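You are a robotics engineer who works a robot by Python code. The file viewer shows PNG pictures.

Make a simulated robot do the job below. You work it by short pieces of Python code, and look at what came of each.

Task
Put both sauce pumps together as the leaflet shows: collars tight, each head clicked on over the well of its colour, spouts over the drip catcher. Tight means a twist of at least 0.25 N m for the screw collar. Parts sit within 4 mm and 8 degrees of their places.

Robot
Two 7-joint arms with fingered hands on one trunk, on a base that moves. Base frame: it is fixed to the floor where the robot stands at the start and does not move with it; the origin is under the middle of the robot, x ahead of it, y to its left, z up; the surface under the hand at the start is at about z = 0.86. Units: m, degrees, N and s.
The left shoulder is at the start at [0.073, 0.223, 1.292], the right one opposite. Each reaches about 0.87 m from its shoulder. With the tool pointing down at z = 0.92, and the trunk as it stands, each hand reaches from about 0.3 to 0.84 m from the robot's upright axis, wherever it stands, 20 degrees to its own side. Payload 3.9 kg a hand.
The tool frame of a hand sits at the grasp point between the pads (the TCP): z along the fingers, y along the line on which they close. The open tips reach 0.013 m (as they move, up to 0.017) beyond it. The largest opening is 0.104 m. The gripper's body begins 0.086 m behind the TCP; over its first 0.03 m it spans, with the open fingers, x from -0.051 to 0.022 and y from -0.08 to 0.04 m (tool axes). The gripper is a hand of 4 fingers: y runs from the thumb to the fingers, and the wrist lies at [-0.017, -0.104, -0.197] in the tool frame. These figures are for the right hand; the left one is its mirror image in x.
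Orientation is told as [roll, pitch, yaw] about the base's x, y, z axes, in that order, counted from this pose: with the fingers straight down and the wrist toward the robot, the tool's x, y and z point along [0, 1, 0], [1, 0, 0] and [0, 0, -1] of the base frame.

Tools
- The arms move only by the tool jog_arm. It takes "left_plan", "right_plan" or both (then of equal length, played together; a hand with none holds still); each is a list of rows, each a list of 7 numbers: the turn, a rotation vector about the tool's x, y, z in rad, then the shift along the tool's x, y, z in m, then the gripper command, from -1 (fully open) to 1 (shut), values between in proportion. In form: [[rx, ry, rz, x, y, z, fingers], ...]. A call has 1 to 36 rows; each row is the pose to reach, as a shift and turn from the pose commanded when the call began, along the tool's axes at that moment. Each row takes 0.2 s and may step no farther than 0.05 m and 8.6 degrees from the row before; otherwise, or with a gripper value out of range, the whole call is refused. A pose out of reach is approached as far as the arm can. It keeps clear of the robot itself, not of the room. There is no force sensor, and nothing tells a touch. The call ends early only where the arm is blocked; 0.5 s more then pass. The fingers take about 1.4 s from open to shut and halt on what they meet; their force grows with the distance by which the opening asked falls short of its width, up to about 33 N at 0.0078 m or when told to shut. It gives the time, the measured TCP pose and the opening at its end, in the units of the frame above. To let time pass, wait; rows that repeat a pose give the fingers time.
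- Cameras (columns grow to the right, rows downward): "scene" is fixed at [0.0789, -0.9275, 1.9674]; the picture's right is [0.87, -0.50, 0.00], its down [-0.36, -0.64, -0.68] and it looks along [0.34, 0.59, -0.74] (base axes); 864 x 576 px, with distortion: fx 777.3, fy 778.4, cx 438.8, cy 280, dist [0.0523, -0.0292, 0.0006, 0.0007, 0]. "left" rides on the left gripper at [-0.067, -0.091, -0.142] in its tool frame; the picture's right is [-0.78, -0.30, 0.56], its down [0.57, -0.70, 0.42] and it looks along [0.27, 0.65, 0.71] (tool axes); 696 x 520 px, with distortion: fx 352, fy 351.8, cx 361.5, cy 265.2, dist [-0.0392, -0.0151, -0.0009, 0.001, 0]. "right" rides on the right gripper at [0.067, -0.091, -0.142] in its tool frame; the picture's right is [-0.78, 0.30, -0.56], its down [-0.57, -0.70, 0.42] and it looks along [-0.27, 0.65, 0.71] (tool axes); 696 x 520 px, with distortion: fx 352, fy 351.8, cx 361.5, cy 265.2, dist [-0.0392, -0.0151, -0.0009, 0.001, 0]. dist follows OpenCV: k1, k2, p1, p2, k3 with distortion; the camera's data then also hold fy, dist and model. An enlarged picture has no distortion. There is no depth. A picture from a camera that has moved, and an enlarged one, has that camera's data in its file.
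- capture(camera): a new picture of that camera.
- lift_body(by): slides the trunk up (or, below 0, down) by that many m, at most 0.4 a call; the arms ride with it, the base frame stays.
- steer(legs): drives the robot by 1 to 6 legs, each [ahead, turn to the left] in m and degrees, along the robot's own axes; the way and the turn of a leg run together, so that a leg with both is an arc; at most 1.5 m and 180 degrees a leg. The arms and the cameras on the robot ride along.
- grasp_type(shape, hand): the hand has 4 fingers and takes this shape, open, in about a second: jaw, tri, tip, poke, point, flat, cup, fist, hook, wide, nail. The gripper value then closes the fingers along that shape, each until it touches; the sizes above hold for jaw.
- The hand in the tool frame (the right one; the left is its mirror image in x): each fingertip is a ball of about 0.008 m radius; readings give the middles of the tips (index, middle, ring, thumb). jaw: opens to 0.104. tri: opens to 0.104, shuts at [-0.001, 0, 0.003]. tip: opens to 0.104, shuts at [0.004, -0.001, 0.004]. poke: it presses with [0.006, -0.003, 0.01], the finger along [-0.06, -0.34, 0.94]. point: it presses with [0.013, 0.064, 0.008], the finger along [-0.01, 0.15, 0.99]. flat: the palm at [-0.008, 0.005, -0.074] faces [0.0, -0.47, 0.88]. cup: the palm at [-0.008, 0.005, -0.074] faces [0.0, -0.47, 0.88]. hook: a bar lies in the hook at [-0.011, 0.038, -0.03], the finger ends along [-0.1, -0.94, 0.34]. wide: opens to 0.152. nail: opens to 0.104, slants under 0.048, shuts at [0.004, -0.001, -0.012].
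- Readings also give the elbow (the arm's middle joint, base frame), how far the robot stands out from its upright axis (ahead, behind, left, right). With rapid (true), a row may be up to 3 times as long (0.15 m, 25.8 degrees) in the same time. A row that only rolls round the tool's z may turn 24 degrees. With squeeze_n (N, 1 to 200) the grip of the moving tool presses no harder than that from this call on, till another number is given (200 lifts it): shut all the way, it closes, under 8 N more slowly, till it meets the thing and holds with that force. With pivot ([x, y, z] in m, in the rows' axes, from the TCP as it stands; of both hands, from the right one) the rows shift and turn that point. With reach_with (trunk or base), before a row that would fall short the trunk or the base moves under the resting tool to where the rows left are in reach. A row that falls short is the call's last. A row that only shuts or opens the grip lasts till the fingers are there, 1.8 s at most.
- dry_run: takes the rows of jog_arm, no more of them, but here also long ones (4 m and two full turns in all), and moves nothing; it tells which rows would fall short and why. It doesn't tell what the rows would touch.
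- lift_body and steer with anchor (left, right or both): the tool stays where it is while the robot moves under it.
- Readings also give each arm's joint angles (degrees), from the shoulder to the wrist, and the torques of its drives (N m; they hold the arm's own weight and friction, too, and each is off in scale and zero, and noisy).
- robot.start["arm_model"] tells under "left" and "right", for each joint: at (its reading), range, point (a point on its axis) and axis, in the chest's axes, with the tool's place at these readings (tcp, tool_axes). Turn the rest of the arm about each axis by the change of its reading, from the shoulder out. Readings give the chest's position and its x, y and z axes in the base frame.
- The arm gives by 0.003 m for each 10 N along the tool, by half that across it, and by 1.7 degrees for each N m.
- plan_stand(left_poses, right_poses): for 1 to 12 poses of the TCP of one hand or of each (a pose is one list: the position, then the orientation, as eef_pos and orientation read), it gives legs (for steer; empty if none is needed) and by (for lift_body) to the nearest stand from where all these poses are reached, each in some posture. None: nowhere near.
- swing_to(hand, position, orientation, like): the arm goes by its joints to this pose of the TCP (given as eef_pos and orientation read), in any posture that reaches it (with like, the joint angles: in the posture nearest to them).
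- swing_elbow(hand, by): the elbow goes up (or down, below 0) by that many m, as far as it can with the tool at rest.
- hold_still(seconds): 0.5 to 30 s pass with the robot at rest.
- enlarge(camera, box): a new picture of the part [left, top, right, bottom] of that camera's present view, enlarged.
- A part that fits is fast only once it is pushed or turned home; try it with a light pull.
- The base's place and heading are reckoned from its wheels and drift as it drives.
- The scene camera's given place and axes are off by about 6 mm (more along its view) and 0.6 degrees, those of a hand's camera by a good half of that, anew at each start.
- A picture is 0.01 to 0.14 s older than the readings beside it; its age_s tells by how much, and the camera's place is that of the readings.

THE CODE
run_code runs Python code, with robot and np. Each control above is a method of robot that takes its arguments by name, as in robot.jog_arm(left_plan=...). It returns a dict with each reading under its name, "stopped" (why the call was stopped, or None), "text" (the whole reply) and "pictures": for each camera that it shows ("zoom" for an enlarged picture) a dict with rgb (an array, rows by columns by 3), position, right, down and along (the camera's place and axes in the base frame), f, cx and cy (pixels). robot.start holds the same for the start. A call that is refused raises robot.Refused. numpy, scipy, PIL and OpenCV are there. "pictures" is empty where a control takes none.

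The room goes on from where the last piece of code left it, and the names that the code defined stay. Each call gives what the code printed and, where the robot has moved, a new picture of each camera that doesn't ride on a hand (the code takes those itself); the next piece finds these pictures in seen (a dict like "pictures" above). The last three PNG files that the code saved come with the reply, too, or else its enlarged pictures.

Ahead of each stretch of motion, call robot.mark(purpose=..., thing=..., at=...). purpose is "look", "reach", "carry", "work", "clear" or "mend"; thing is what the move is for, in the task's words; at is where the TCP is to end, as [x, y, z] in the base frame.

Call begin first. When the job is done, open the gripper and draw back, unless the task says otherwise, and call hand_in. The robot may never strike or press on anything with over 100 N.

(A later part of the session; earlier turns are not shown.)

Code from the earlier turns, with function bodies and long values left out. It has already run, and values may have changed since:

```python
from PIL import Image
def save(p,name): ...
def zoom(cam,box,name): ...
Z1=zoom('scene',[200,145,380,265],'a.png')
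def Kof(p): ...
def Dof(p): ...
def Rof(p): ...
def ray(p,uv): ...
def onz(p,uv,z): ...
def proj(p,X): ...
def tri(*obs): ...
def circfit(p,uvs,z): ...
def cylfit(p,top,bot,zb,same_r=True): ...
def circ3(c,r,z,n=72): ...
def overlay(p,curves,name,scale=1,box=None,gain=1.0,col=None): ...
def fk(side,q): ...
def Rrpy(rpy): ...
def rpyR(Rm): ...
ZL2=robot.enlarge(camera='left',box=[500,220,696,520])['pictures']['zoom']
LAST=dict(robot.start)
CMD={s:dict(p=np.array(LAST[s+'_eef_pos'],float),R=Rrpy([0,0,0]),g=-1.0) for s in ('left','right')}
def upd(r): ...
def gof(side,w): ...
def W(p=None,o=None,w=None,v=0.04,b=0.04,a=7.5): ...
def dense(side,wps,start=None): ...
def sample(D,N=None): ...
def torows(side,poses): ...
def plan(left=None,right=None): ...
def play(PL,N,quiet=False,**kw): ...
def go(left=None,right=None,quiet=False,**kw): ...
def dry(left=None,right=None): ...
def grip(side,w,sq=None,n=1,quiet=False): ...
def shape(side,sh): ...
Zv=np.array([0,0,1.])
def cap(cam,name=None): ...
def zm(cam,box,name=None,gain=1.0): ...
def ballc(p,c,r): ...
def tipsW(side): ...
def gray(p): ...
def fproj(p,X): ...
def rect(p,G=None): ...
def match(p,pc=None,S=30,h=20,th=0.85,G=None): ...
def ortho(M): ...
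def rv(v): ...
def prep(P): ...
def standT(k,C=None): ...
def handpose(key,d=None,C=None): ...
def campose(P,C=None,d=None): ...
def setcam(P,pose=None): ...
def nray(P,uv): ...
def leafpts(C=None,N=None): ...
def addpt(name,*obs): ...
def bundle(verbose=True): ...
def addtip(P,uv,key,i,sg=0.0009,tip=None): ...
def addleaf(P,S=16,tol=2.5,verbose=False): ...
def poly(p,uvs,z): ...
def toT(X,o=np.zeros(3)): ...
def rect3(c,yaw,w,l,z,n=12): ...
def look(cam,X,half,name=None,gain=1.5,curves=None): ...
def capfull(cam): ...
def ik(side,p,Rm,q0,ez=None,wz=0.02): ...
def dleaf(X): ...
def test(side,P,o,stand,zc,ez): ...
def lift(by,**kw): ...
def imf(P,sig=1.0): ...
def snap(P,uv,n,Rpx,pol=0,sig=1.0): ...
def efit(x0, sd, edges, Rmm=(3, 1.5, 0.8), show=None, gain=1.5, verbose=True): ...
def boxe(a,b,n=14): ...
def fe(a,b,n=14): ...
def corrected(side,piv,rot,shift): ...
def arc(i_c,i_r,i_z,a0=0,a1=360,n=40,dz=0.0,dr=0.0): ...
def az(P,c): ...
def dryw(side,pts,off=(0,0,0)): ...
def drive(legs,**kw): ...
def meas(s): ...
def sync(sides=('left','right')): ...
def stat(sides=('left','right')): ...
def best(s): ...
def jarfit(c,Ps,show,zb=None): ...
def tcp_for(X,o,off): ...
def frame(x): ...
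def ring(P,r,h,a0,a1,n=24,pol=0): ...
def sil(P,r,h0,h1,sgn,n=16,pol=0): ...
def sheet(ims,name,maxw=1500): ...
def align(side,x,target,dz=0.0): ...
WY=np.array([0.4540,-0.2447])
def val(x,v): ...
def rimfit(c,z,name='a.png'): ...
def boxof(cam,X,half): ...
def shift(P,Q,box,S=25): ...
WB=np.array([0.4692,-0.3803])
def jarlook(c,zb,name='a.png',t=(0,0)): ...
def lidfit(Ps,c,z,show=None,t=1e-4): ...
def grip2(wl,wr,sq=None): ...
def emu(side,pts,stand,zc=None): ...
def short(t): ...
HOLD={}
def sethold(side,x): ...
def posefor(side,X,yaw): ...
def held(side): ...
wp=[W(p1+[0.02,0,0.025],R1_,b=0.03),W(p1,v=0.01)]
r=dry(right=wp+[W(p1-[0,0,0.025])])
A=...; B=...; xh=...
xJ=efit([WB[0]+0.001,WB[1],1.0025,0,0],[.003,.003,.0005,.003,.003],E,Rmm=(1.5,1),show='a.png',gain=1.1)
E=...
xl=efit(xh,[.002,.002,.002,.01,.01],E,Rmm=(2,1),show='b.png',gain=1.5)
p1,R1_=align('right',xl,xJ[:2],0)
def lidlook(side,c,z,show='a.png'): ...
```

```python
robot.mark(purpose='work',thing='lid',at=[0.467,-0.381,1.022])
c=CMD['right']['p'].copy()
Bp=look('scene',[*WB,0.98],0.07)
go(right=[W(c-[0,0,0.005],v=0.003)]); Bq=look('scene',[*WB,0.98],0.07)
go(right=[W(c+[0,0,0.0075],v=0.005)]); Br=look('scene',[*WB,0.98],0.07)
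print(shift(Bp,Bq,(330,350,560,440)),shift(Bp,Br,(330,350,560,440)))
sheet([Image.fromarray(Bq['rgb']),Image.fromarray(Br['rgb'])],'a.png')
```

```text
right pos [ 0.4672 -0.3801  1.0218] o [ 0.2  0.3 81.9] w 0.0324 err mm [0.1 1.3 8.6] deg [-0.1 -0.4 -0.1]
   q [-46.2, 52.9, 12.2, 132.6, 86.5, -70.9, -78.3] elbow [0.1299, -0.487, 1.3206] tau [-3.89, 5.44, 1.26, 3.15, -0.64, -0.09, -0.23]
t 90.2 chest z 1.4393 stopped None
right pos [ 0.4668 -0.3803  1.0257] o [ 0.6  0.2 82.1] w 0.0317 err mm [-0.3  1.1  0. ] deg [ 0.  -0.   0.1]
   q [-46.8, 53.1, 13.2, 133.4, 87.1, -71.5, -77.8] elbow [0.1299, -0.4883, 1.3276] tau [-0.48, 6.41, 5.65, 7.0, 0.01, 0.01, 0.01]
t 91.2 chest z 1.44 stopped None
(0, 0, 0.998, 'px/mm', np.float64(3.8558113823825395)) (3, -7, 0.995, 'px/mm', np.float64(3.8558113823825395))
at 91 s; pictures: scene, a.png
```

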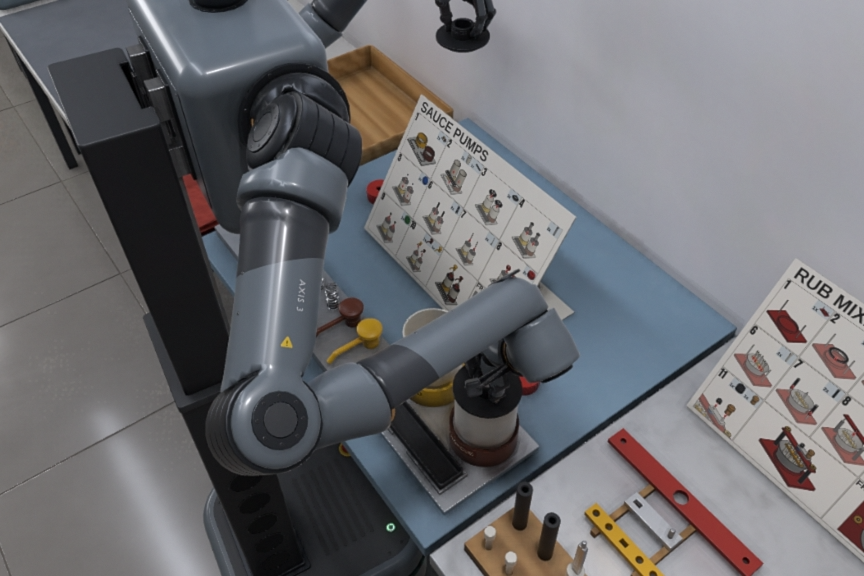

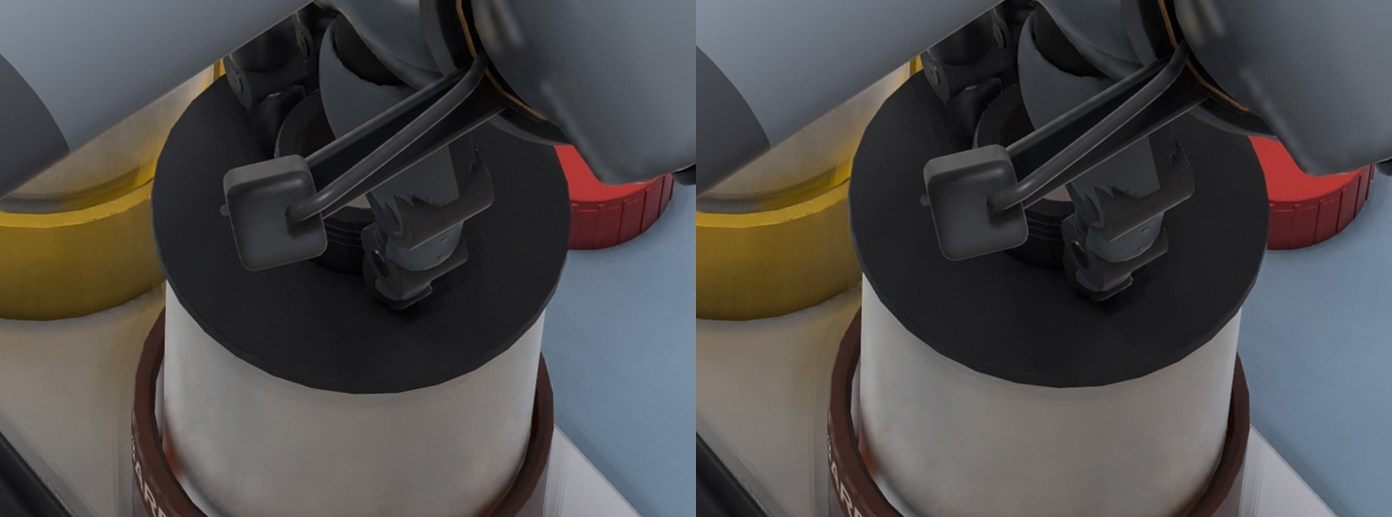

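```python
robot.mark(purpose='carry',thing='lid',at=[0.467,-0.381,1.021])
go(right=[W(c+[0,-0.0003,0.003],v=0.005)],quiet=True)
robot.mark(purpose='clear',thing='lid',at=[0.594,-0.40,1.11])
grip('right',0.064,quiet=True)
go(right=[W(c+[0.003,0,0.06],v=0.025,b=0.025),W([0.594,-0.40,1.11],[0,0,50])])
robot.mark(purpose='carry',thing='lid',at=[*WY,1.022])
drive([[-0.16,24],[-0.16,-33]])
Pr=capfull('right'); Pl=capfull('left'); save(Pr,'a.png'); save(Pl,'b.png')
print(addleaf(Pr,40,verbose=True),addleaf(Pl,40,verbose=True))
```

```text
right pos [ 0.5926 -0.4     1.1082] o [ 0.1  0.1 50. ] w 0.0617 err mm [-1.4 -0.  -1.8] deg [-0.   0.1 -0. ]
   q [-33.3, 55.8, 17.9, 133.6, 80.7, -65.6, -36.9] elbow [0.1831, -0.5078, 1.3074] tau [2.21, 7.94, 6.75, 6.28, -0.46, 0.51, 0.01]
t 95.6 chest z 1.4401 stopped None

left pos [0.5103 0.0892 1.2003] o [  0.2   0.  -58.4] w 0.0302 err mm [0. 0. 0.] deg [0. 0. 0.]
   q [19.8, 24.6, 10.0, 111.4, 52.1, -101.9, -30.2] elbow [0.1765, 0.2003, 1.2058] tau [11.99, 7.96, 2.69, 5.04, -0.13, 0.41, -0.22]
right pos [ 0.2235 -0.4986  1.1098] o [ 0.1  0.1 41.3] w 0.0613 err mm [0. 0. 0.] deg [0. 0. 0.]
   q [-33.3, 55.8, 18.0, 133.7, 80.7, -65.6, -36.9] elbow [-0.1977, -0.5445, 1.3073] tau [2.19, 7.63, 6.66, 6.34, -0.42, 0.51, 0.04]
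t 99.3 chest z 1.4405 stopped None
81 74 [ 0.0057 -1.5389] [0.4637 0.534 ]
60 53 [ 2.0474 -0.7058] [0.6018 0.6271]
74 53
at 99 s; pictures: scene, a.png, b.png
```

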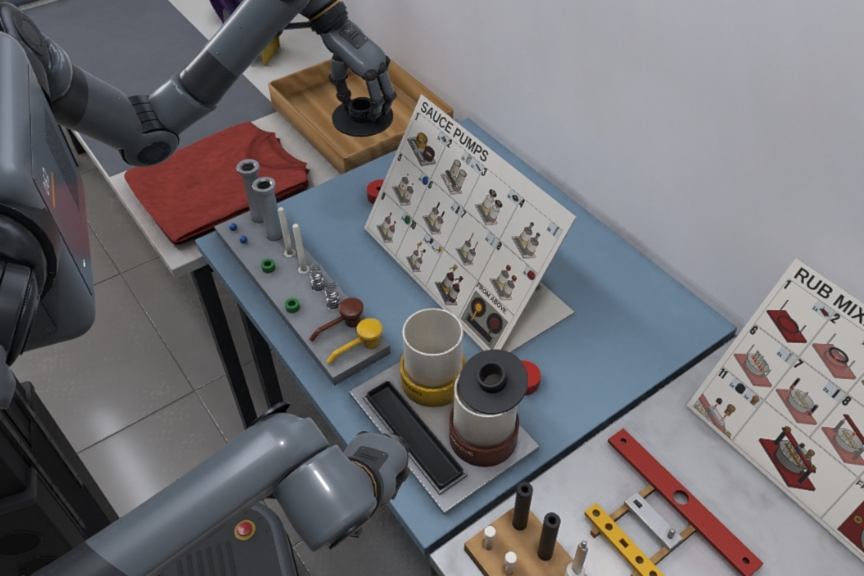

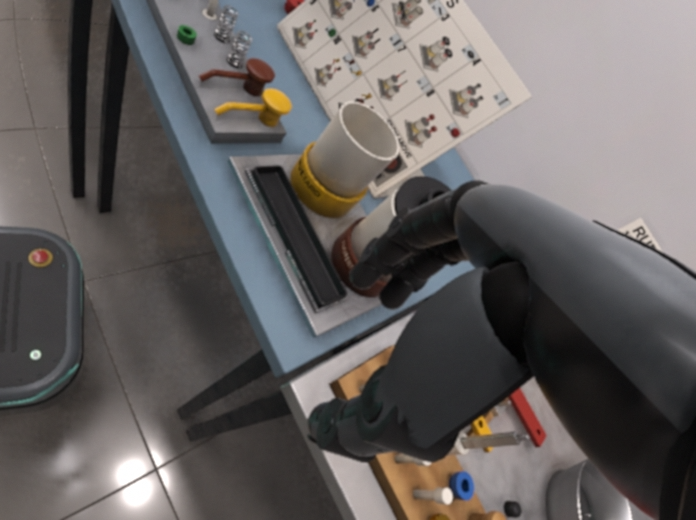

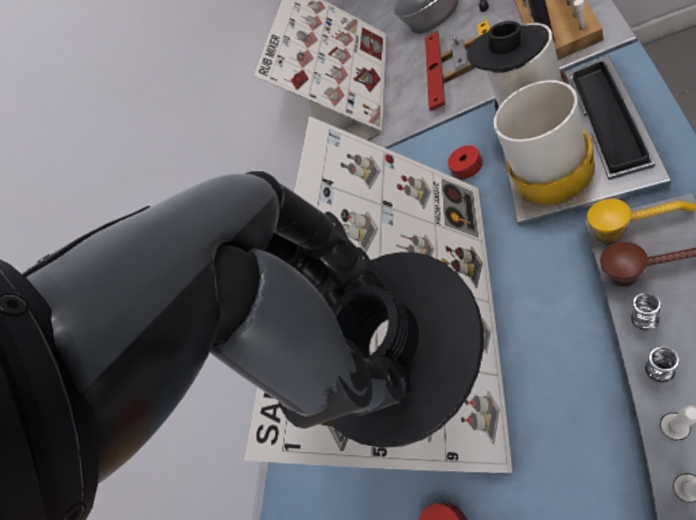

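```python
import time
t0=time.time()
addpt('plateNL',(Pr,(230,157))); addpt('plateNR',(Pr,(316,334))); addpt('collarR',(Pl,(465,158)))
bundle(); print(time.time()-t0)
for s in ('left','right'): CMD[s]['p'],CMD[s]['R']=best(s)
def efit_g(*a,**k):
    k['gain']=float(k.get('gain',1.5)); return efit0(*a,**k)
if 'efit0' not in globals(): efit0=efit; efit=efit_g
Js=look('scene',[*WY,0.98],0.07); Jl=look('left',[*WY,0.98],0.07); Jr=look('right',[*WY,0.98],0.07)
E=[]
for P in (Js,Jl,Jr): E+=[ring(P,0.048,0,110,250),ring(P,0.0458,0,-70,70)]
xJ=efit([*WY,1.003,0,0],[.003,.003,.003,.003,.003],E,Rmm=(2,1.2,0.8)); print('jarY',xJ)
pL,RL=best('left'); cl=pL+RL@[0.0005,0,0]+[0,0,0.008]
A=look('left',cl-[0,0,0.012],0.065); B=look('scene',cl-[0,0,0.015],0.065)
E=[ring(A,0.0518,-0.0234,20,110),ring(A,0.0518,-0.0274,-50,20),ring(A,0.0171,0,-10,110),ring(B,0.0518,-0.0274,-80,80),ring(B,0.0518,-0.0234,95,120),ring(B,0.0518,-0.0234,-130,-95),ring(B,0.0171,0,-70,30)]
xl=efit([*cl,0,0],[.003,.003,.003,.04,.04],E,Rmm=(3,2,1),show='a.png',gain=2); print(xl,cl,np.degrees(xl[3:5])); sethold('left',xl)
```

```text
scene [1.1 7.5 0.6] [-0.1   0.27 -0.25] sd [0.9 0.9 0.8] [0.03 0.03 0.05]
left [3.6 0.4 2.3] [-0.16  0.01  0.02] sd [0.4 0.5 0.6] [0.04 0.05 0.05]
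right [0.2 4.8 4.4] [-0.4  -0.27 -0.25] sd [0.3 0.3 0.5] [0.03 0.03 0.04]
stand {0: array([0., 0., 0.]), 1: array([ 0.0003, -0.001 ,  0.0051]), 2: array([-0.0004, -0.0008,  0.0051])}
{'leaf0': 0.23, 'leaf1': 0.35, 'leaf2': 0.44, 'leaf3': 0.55, 'leaf4': 0.8, 'leaf5': 0.31, 'leaf6': 0.32, 'leaf7': 0.41, 'leaf8': 0.32, 'leaf9': 0.61, 'leaf10': 0.51, 'leaf11': 0.68, 'leaf12': 0.88, 'leaf13': 0.75, 'leaf14': 0.32, 'leaf15': 0.35, 'leaf16': 0.4, 'leaf17': 0.44, 'leaf18': 0.39, 'leaf19': 0.34, 'leaf20': 0.41, 'leaf21': 0.38, 'leaf22': 0.39, 'leaf23': 0.38, 'leaf24': 0.35, 'leaf25': 0.41, 'pl1top': 0.41, 'pl2top': 0.76, 'pl1disc': 0.45, 'pl2disc': 0.37, 'ring1': 0.7, 'barrel2': 0.24, 'collarR': 1.67, 'collarL': 0.3, 'plateNL': 0.59, 'plateNR': 0.68, 'fenceNL': 0.11, 'fenceNR': 0.05, 'rackFR': 0.88, 'tip0': 0.37, 'tip1': 0.38, 'tip2': 0.6, 'tip3': 1.04, 'tip4': 0.51, 'tip5': 0.74, 'tip6': 0.72, 'tip7': 0.79, 'tip8': 0.91}
stn d rms mm [0.31 0.37 0.38] deg [0.05 0.03 0.04]
12.769168853759766
edges med|r| mm [(16, 0.26), (18, 0.06), (13, 0.33), (14, 0.14), (23, 0.15), (22, 0.09)]
jarY [ 0.4555 -0.2441  1.0032  0.0035  0.0015]
edges med|r| mm [(22, 0.19), (24, 0.21), (24, 0.21), (24, 0.2), (19, 0.1), (24, 0.08), (21, 0.15)]
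[ 0.5102  0.0898  1.2093 -0.0131 -0.0004] [0.5108 0.0901 1.2096] [-0.7522 -0.0211]
in hand [-0.1896 -0.0353 -7.709 ] [-0.0092 -0.0062 -0.9999]
at 99 s; pictures: a.png
```

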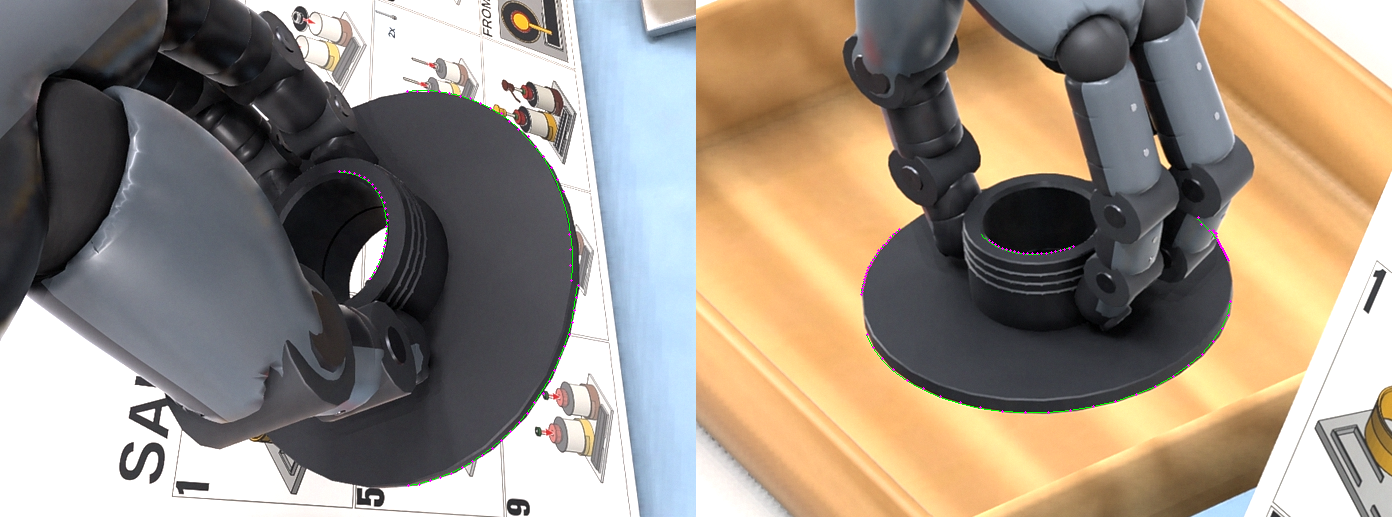

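```python
JY=xJ[:2].copy()
p1,R1_=posefor('left',[*JY,1.045],-55)
go(left=[W(p1+[0,0.02,0.04],R1_,b=0.035),W(p1,v=0.012)])
x=lidlook('left',JY,1.045); print((x[:2]-JY)*1e3,np.degrees(x[3:5]))
```

```text
left pos [ 0.4556 -0.2445  1.0353] o [ -0.6   0.6 -55.1] w 0.0302 err mm [ 0.1 -0.4 -2. ] deg [ 0.2  0.2 -0.1]
   q [26.5, 12.9, -44.1, 92.5, 23.9, -64.4, 7.7] elbow [0.1871, 0.1136, 1.1935] tau [12.37, -3.28, 3.61, 6.02, -0.66, 0.52, -0.26]
t 102.5 chest z 1.4386 stopped None
edges med|r| mm [(18, 0.26), (24, 0.17), (24, 0.08), (23, 0.14), (17, 0.27), (21, 0.13)]
[ 0.4553 -0.2446  1.0456 -0.0014 -0.0187]
[-0.169  -0.4379] [-0.0791 -1.0713]
at 103 s; pictures: scene, a.png
```

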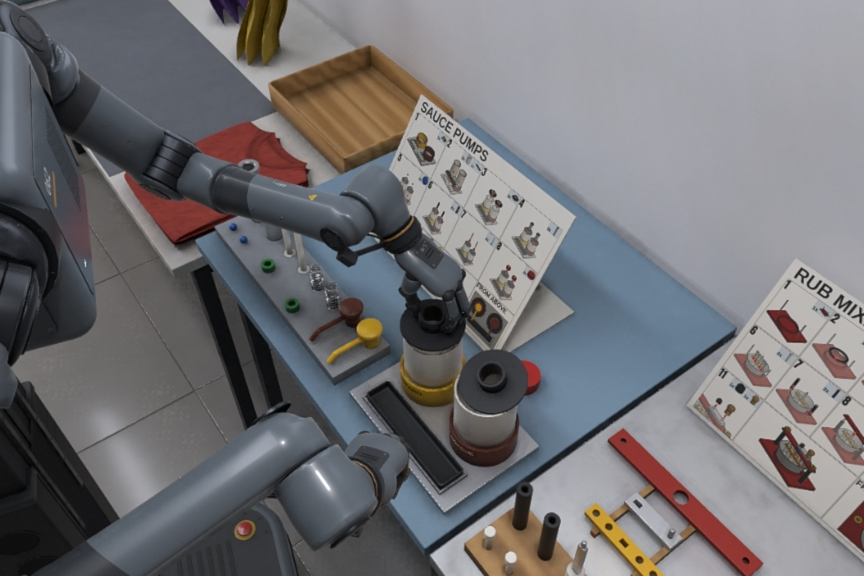

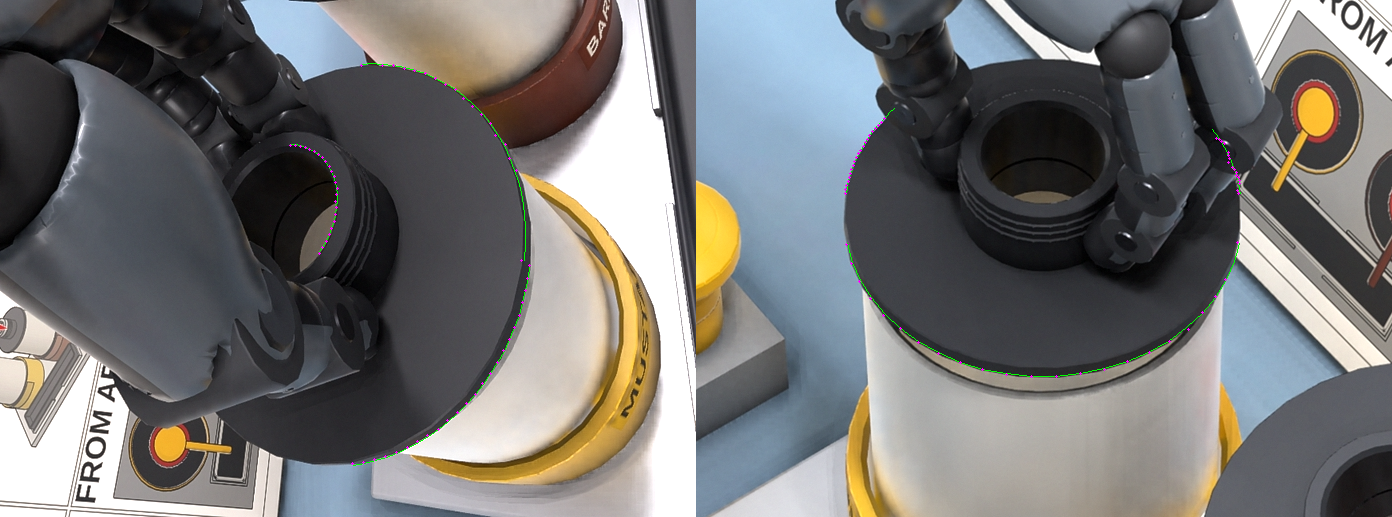

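```python
c=CMD['left']['p']+[0.0001,0.0003,0]
go(left=[W(c-[0,0,0.0175],v=0.004)])
x=lidlook('left',JY,1.031)
Bs=look('scene',[0.346,0.24,0.96],0.085,'b.png',gain=1.4)
```

```text
left pos [ 0.4547 -0.2439  1.022 ] o [ -0.3   0.1 -55.2] w 0.0303 err mm [-0.9 -0.2  2.2] deg [-0.1 -0.3 -0.2]
   q [26.0, 12.6, -44.6, 90.4, 23.5, -61.8, 7.1] elbow [0.1824, 0.1144, 1.1921] tau [10.43, -2.37, 2.61, 4.23, -0.34, 0.13, -0.3]
t 104.1 chest z 1.4397 stopped None
edges med|r| mm [(22, 0.14), (24, 0.17), (24, 0.22), (24, 0.16), (16, 0.17), (23, 0.07)]
[ 0.4555 -0.2442  1.0314 -0.0066  0.0002]
at 104 s; pictures: scene, a.png, b.png
```

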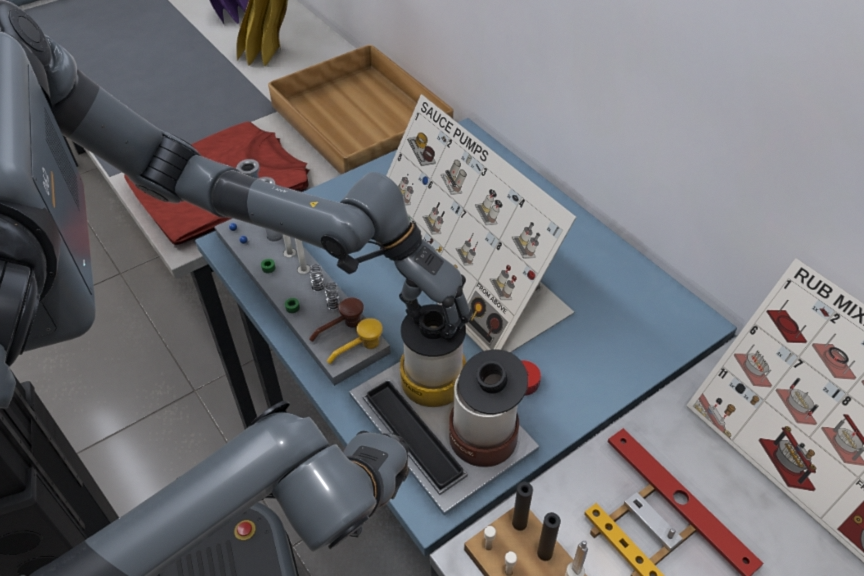

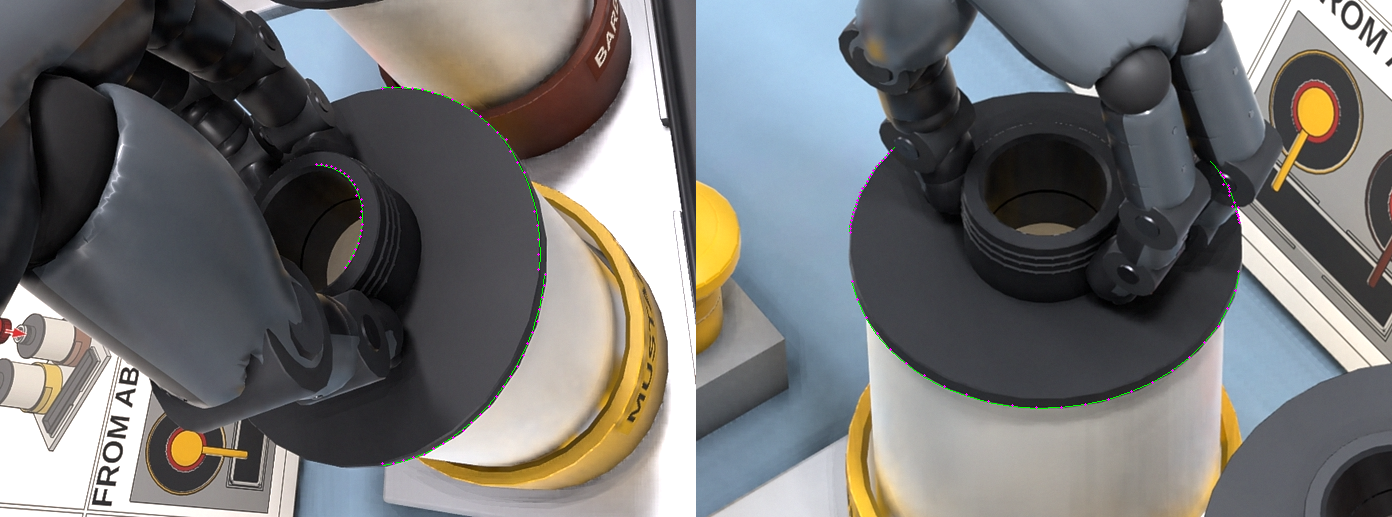

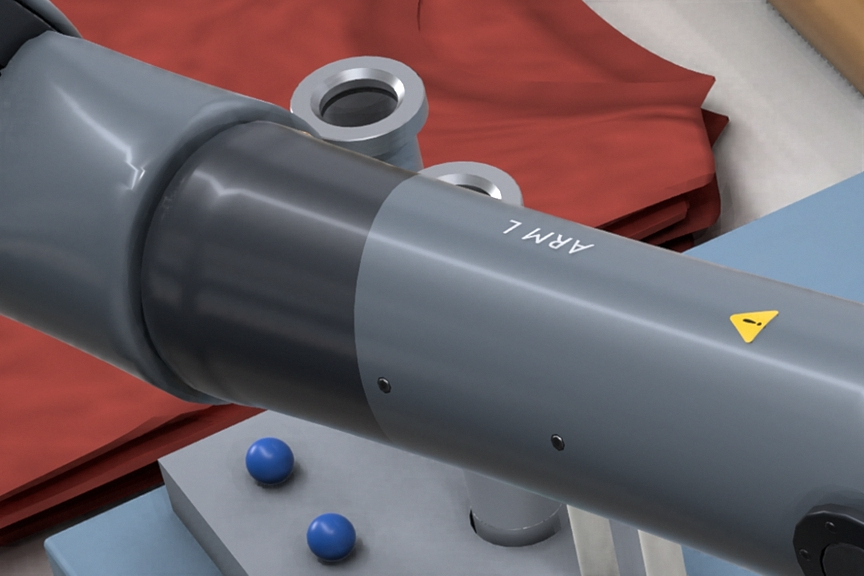

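```python
# x: top centre, tilt, r_flange(5), flange depth(6), r_body(7), r_mouth(8)
E=[ring(Z1,5,0,110,250),ring(Z1,5,6,-60,60),ring(Z1,7,-0.11,-0.03,-1) if False else sil(Z1,7,-0.11,-0.035,-1),sil(Z1,7,-0.06,-0.035,1),ring(Z1,8,0,-70,70),ring(ZL2,5,0,100,260),ring(ZL2,8,0,0,360)]
xb2=efit([0.350,0.209,1.018,0,0,0.0195,-0.006,0.0145,0.0125],[.003,.003,.003,.01,.01,.002,.002,.002,.002],E,Rmm=(2,1.2,0.7),show='a.png',gain=1.2); print(xb2)
E=[ring(Z1,xb2[5],0,110,250),ring(Z1,xb2[5],xb2[6],-60,60),sil(Z1,xb2[7],-0.11,-0.035,-1),ring(Z1,xb2[8],0,-70,70)]
xb1=efit([0.342,0.274,xb2[2],0,0],[.003,.003,.0002,.01,.01],E,Rmm=(2,1.2,0.7)); print(xb1)
print(onz(Z1,(158,392),0.887),onz(Z1,(208,453),0.887), 19.3/Z1['f']*1.63)
```

```text
edges med|r| mm [(24, 0.02), None, (14, 0.03), (16, 0.1), None, (17, 0.06), (21, 0.04)]
[ 0.3504  0.2098  1.0158 -0.0003 -0.0008  0.0211 -0.006   0.0156  0.0122]
edges med|r| mm [(7, 0.58), (23, 0.13), (16, 0.07), (18, 0.18)]
[ 0.3432  0.2725  1.0158  0.0021 -0.0021]
[0.2859 0.271  0.887 ] [0.2912 0.2259 0.887 ] 0.00840745095943129
at 104 s; pictures: a.png
```

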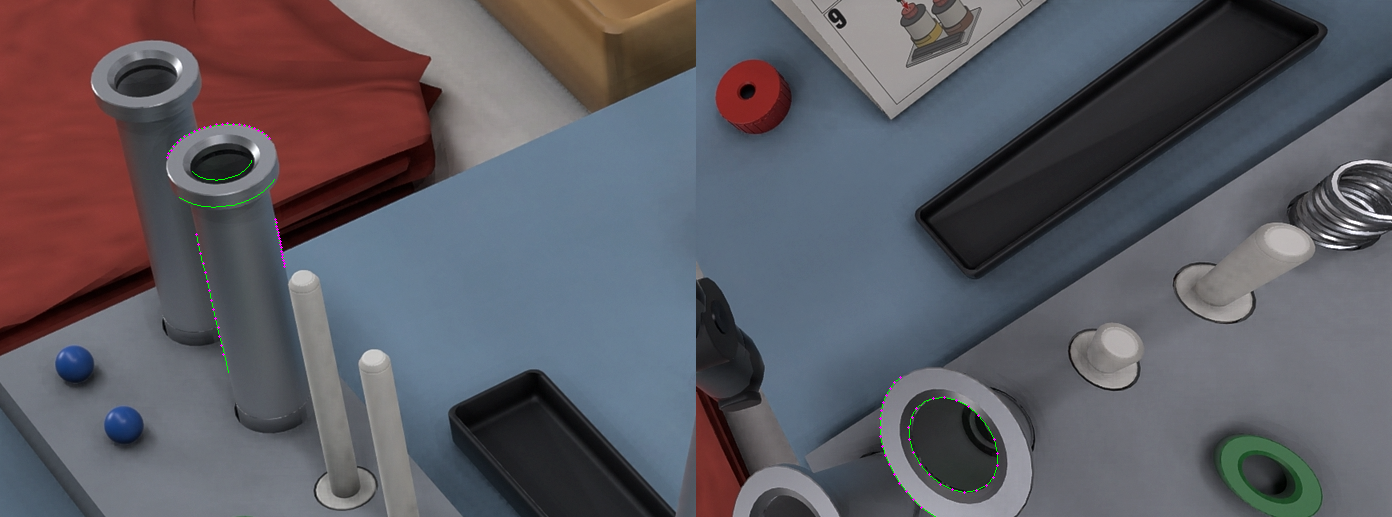

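```python
robot.mark(purpose='clear',thing='lid',at=[0.455,-0.24,1.07])
grip('left',0.060,quiet=True)
oB=[0,0,-42]; gB=tcp_for([0.3504,0.2098,1.0175],oB,[0.0005,0,0])
c=CMD['left']['p']
wp=[W(c+[0,0,0.055],v=0.025,b=0.03),W(gB+[0.01,-0.02,0.07],oB,0.06,b=0.04),W(gB+[0,0,0.035],v=0.015)]
r=dry(left=wp+[W(gB),W(gB+[0,0,0.04]),W([0.44,0.19,1.09]),W([0.46,-0.05,1.2],[0,0,-55]),W([*WB,1.2],[0,0,-60]),W([*WB,1.035])])
if 'fall short' not in r['text']:
    robot.mark(purpose='reach',thing='barrel',at=list(gB))
    go(left=wp)
    cv=[circ3(xb2,0.021,1.018),circ3(xb1,0.021,1.018)]
    A=look('left',[0.347,0.23,1.01],0.05,'a.png',gain=1.2,curves=cv); B=look('scene',[0.347,0.23,1.0],0.06,'b.png',gain=1.3,curves=cv)
```

```text
39 rows: every row is in reach
left fingertips at the last pose, as now bent (base frame): [[0.474, -0.414, 1.03], [0.492, -0.402, 1.032], [0.49, -0.361, 1.091], [0.455, -0.363, 1.032]]
left pos [0.3486 0.2101 1.0527] o [  0.   -0.2 -42.1] w 0.058 err mm [-1.5  0.6  0.2] deg [-0.1 -0.1 -0.1]
   q [-34.4, 45.6, 12.3, 128.8, 63.2, -58.3, -26.8] elbow [-0.0621, 0.3298, 1.2739] tau [3.22, 9.12, 4.73, 4.19, -0.41, 0.41, -0.27]
t 109.7 chest z 1.4404 stopped None
at 110 s; pictures: scene, a.png, b.png
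```

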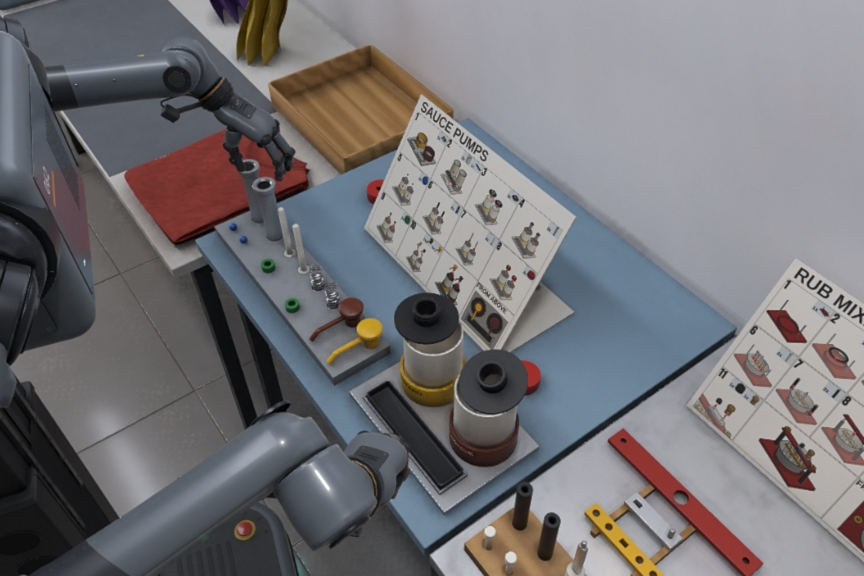

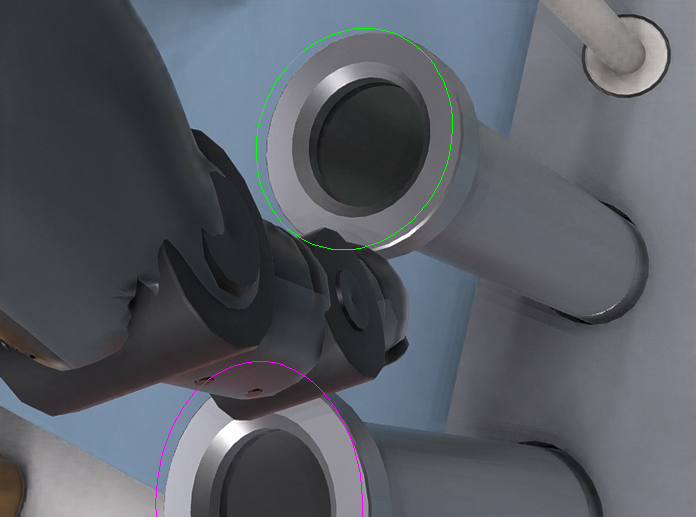

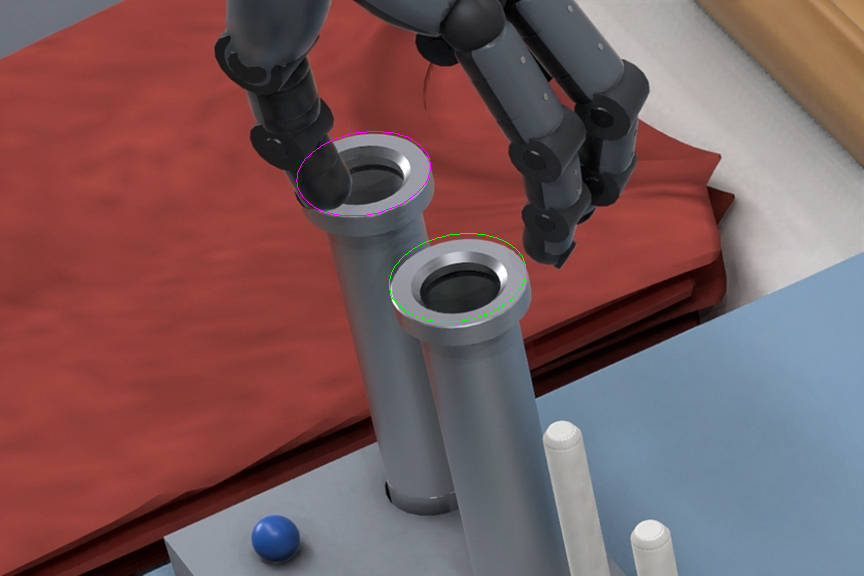

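```python
E=[ring(A,5,0,100,250),ring(A,5,6,-15,70),ring(A,8,0,0,360),sil(A,7,-0.12,-0.04,1),sil(A,7,-0.12,-0.04,-1),ring(B,5,0,110,250),ring(B,5,6,-60,60),ring(B,8,0,110,250),sil(B,7,-0.06,-0.03,1),sil(B,7,-0.09,-0.03,-1)]
xb2=efit([0.3504,0.2095,1.016,0,0,0.0208,-0.008,0.0153,0.014],[.003,.003,.003,.01,.01,.002,.002,.002,.002],E,Rmm=(1.5,1,0.6),show='a.png',gain=1.2); print(xb2)
E=[ring(A,xb2[5],0,150,230),ring(A,xb2[8],0,60,200),sil(A,xb2[7],-0.12,-0.04,1),ring(B,xb2[5],0,110,190),ring(B,xb2[5],xb2[6],-60,60),sil(B,xb2[7],-0.09,-0.03,-1)]
xb1=efit([0.3432,0.2735,xb2[2],0,0],[.003,.003,.0005,.01,.01],E,Rmm=(1.5,1,0.6)); print(xb1); print(best('left')[0]-CMD['left']['p'])
```

```text
edges med|r| mm [(19, 0.15), (24, 0.13), (24, 0.06), (16, 0.05), (16, 0.15), (20, 0.17), (15, 0.21), (18, 0.21), (16, 0.23), (16, 0.2)]
[ 0.3494  0.2095  1.0163 -0.0125  0.0016  0.0208 -0.0081  0.0156  0.0148]
edges med|r| mm [(2, 0.43), (5, 0.27), (15, 0.06), (24, 0.03), (23, 0.08), (16, 0.06)]
[ 0.3432  0.2747  1.0159 -0.0023  0.001 ]
[-0.001   0.0003  0.0009]
at 110 s; pictures: a.png
```

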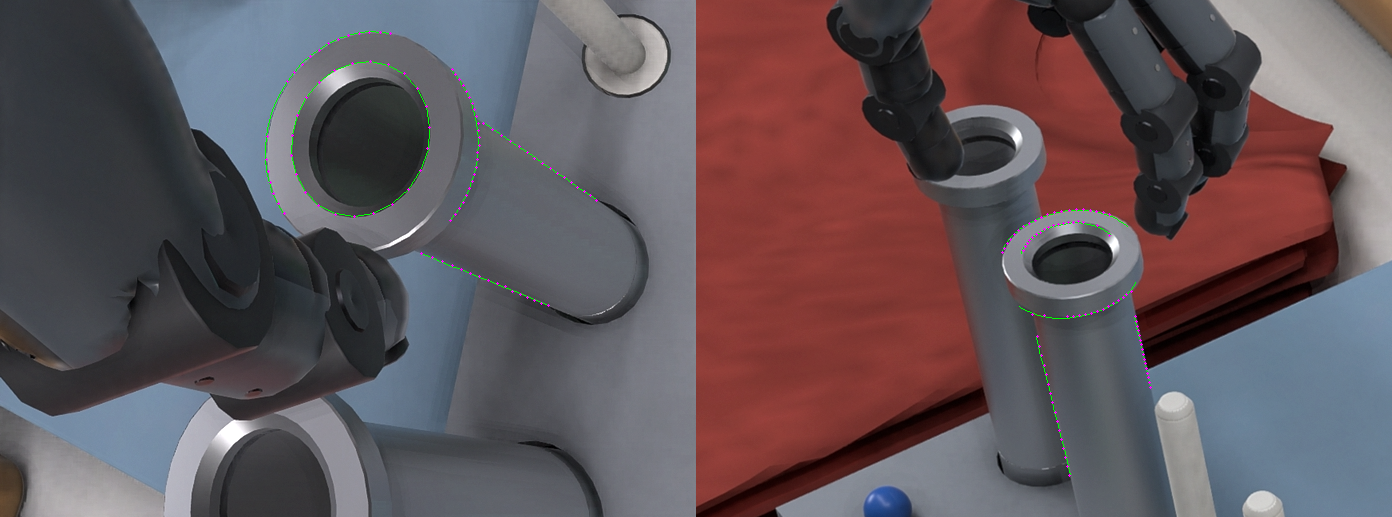

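```python
CMD['left']['p']+=0.5*(best('left')[0]-CMD['left']['p'])
gB=tcp_for([xb2[0],xb2[1],1.0148],oB,[0.0,0,0])
go(left=[W(gB,v=0.014)],quiet=True)
grip('left',0.0,sq=20)
robot.mark(purpose='carry',thing='barrel',at=[*WB,1.04])
go(left=[W(gB+[0,0,0.045],v=0.012)]); print(LAST['left_fingertips'])
x0=np.r_[xb2[:2],xb2[2]+0.045]
cv=[circ3(x0,0.0208,x0[2]),circ3(x0,0.0156,x0[2]-0.15)]
A=look('left',x0-[0,0,0.05],0.06,'a.png',gain=1.2,curves=cv); B=look('scene',x0-[0,0,0.08],0.085,'b.png',gain=1.3,curves=cv)
```

```text
left pos [0.3496 0.2089 1.0141] o [ -0.   -0.1 -42.1] w 0.0355 err mm [ 0.2 -0.7 -0.7] deg [-0.1 -0.1 -0.1]
   q [-33.0, 44.1, 7.7, 124.0, 61.0, -54.7, -29.6] elbow [-0.061, 0.3234, 1.2608] tau [3.33, 9.09, 4.87, 4.62, -0.34, 0.47, -0.25]
t 112.4 chest z 1.4403 stopped None
   tips [[-0.0091, 0.0245, 0.0037], [0.0115, 0.0244, 0.0032], [0.0299, -0.0073, -0.0554], [-0.0006, -0.0261, 0.0019]]
left pos [0.3516 0.2081 1.0587] o [ -0.   -0.1 -42.1] w 0.0331 err mm [ 2.2 -1.5 -1.1] deg [-0.1 -0.1 -0.1]
   q [-34.2, 45.6, 13.1, 129.5, 63.4, -59.5, -26.2] elbow [-0.0632, 0.3304, 1.2744] tau [3.1, 10.32, 5.16, 4.45, -0.3, 0.4, -0.22]
t 113.7 chest z 1.439 stopped None
[[-0.0091, 0.0245, 0.0037], [0.0111, 0.0235, 0.0037], [0.0305, -0.0048, -0.0642], [0.0013, -0.0258, 0.0031]]
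at 114 s; pictures: scene, a.png, b.png
```

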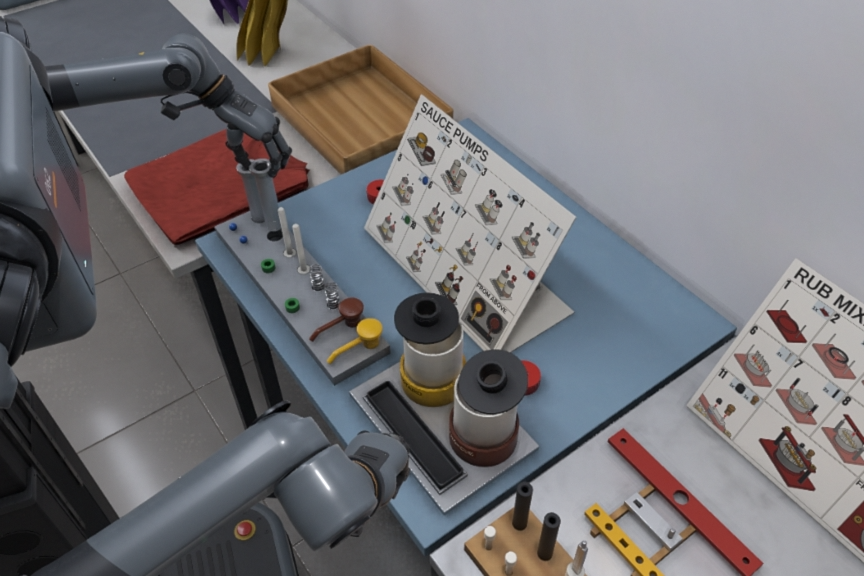

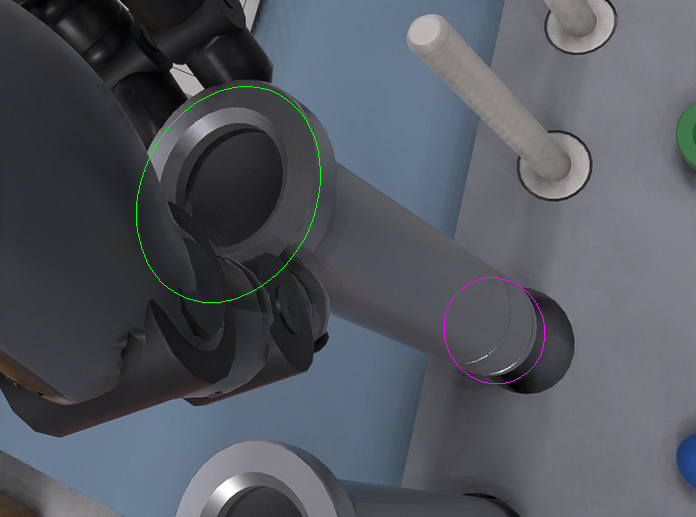

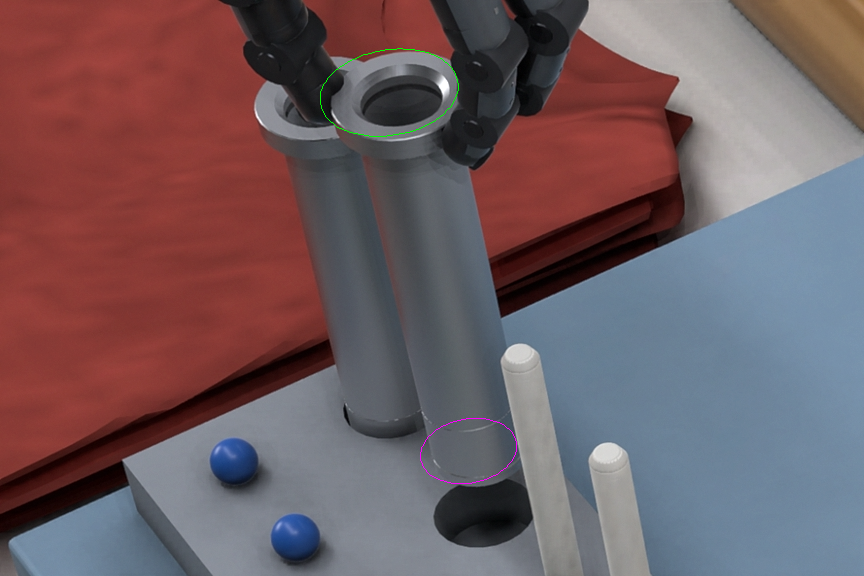

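```python
def barrelfit(x0,A,B,show='a.png',L=0.152):
    E=[ring(A,0.0148,0,40,200),ring(A,0.0208,-0.0081,0,60),sil(A,0.0156,-0.13,-0.05,1),sil(A,0.0156,-0.13,-0.05,-1),ring(B,0.0208,-0.0081,-50,30),ring(B,0.0148,0,-60,60),sil(B,0.0156,-0.13,-0.035,1),sil(B,0.0156,-0.13,-0.035,-1)]
    x=efit(x0,[.003,.003,.003,.03,.03],E,Rmm=(3,1.5,0.8),show=show,gain=1.3); print(x,'bottom',x[:3]-L*frame(x)[2]); return x
xb=barrelfit([0.3515,0.2083,1.060,0,0],A,B); sethold('left',xb)
E=[ring(A,5,6,-60,60),ring(B,5,6,-50,40)]
print(efit(np.r_[xb,0.014,-0.152],[1e-5]*5+[.001,.004],E,Rmm=(2,1)))
NB=np.array([0.4695,-0.3815]); NY=np.array([0.4555,-0.2442])
p1,R1_=posefor('left',[*NB,1.031+0.152+0.010],-60)
go(left=[W([0.43,0.195,1.10],[0,0,-45],b=0.05),W([0.46,-0.05,1.215],[0,0,-55],b=0.08),W(p1+[0,0.02,0.025],R1_,b=0.025),W(p1,v=0.008)])
xh=held('left')
A=look('left',xh[:3]-[0,0,0.06],0.065); B=look('scene',xh[:3]-[0,0,0.09],0.085)
xb=barrelfit(xh,A,B,'b.png')
```

```text
edges med|r| mm [(23, 0.07), (24, 0.09), (16, 0.2), (16, 0.22), (23, 0.12), (22, 0.12), (14, 0.06), (16, 0.06)]
[ 0.3517  0.208   1.0606 -0.0088 -0.001 ] bottom [0.353  0.2081 0.9086]
in hand [ 0.7716 -0.1054 -1.4388] [-0.0066 -0.0028 -1.    ]
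edges med|r| mm [(24, 0.12), (22, 0.06)]
[ 0.3517  0.208   1.0606 -0.0088 -0.001   0.0157 -0.1509]
left pos [ 0.4699 -0.3828  1.1913] o [ -0.5   0.1 -59.8] w 0.0328 err mm [ 1.  -0.8 -0.3] deg [-0.1  0.1  0.2]
   q [62.3, 9.1, -55.2, 79.5, 44.6, -67.0, 22.2] elbow [0.2966, 0.0334, 1.3196] tau [15.61, 0.13, 5.9, 3.83, -0.86, 0.56, -0.2]
t 118.5 chest z 1.4409 stopped None
edges med|r| mm [(22, 0.05), (23, 0.08), (15, 0.17), (14, 0.21), (22, 0.07), (23, 0.09), (15, 0.11), (15, 0.07)]
[ 0.4699 -0.3827  1.1921 -0.0027 -0.0041] bottom [ 0.4703 -0.3821  1.0401]
at 118 s; pictures: scene, a.png, b.png
```

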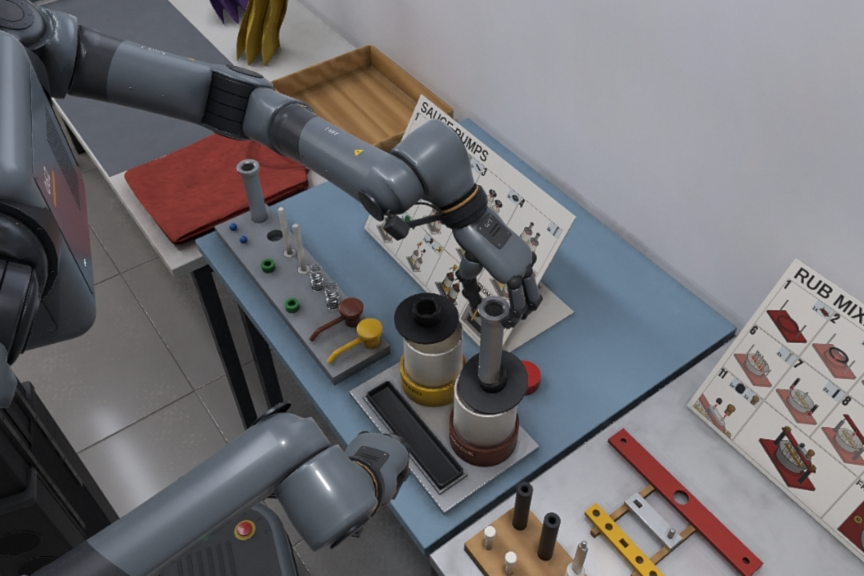

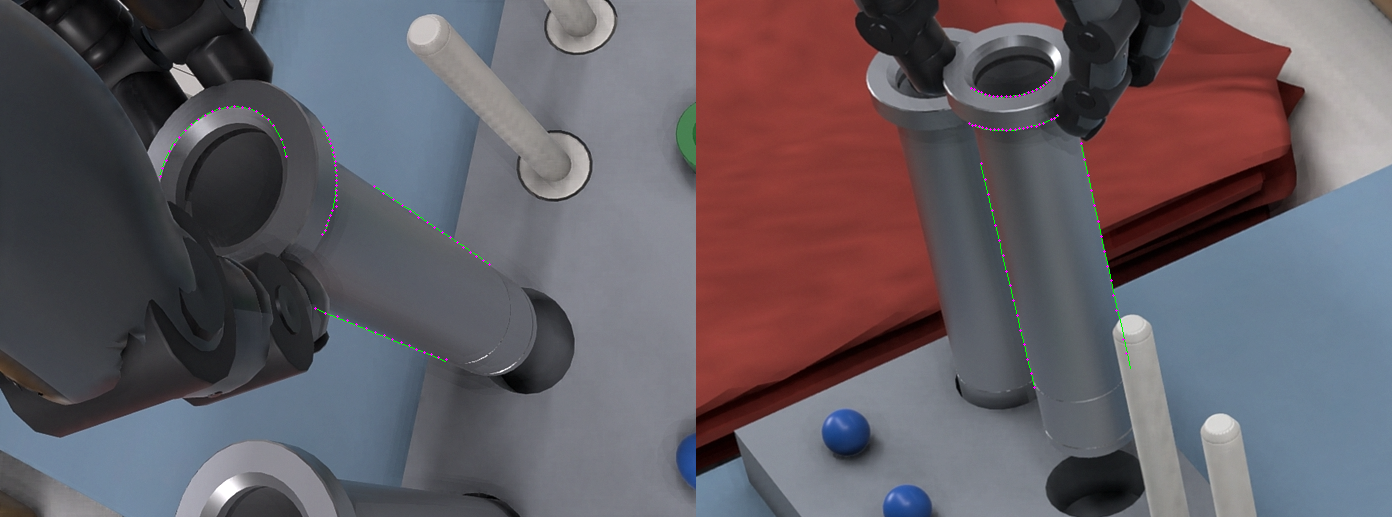

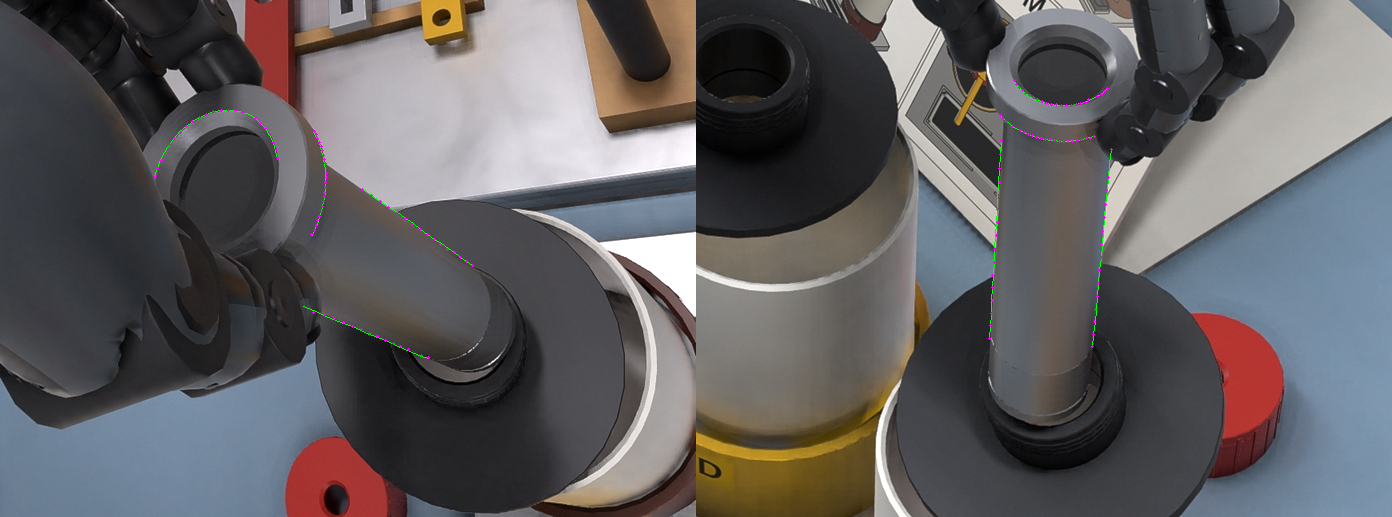

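```python
cv=[circ3(NY,0.0518,1.0076),circ3(NB,0.0518,1.0076),circ3(NY,0.048,1.003),circ3(NB,0.048,1.003)]
S=look('scene',[0.462,-0.312,1.0],0.10,'a.png',gain=1.6,curves=cv)
Rr=look('right',[0.462,-0.30,1.0],0.09,'b.png',gain=1.6,curves=cv)
Ll=look('left',[0.462,-0.33,1.0],0.13,'c.png',gain=1.6,curves=cv)
```

```text
at 118 s; pictures: a.png, b.png, c.png
```

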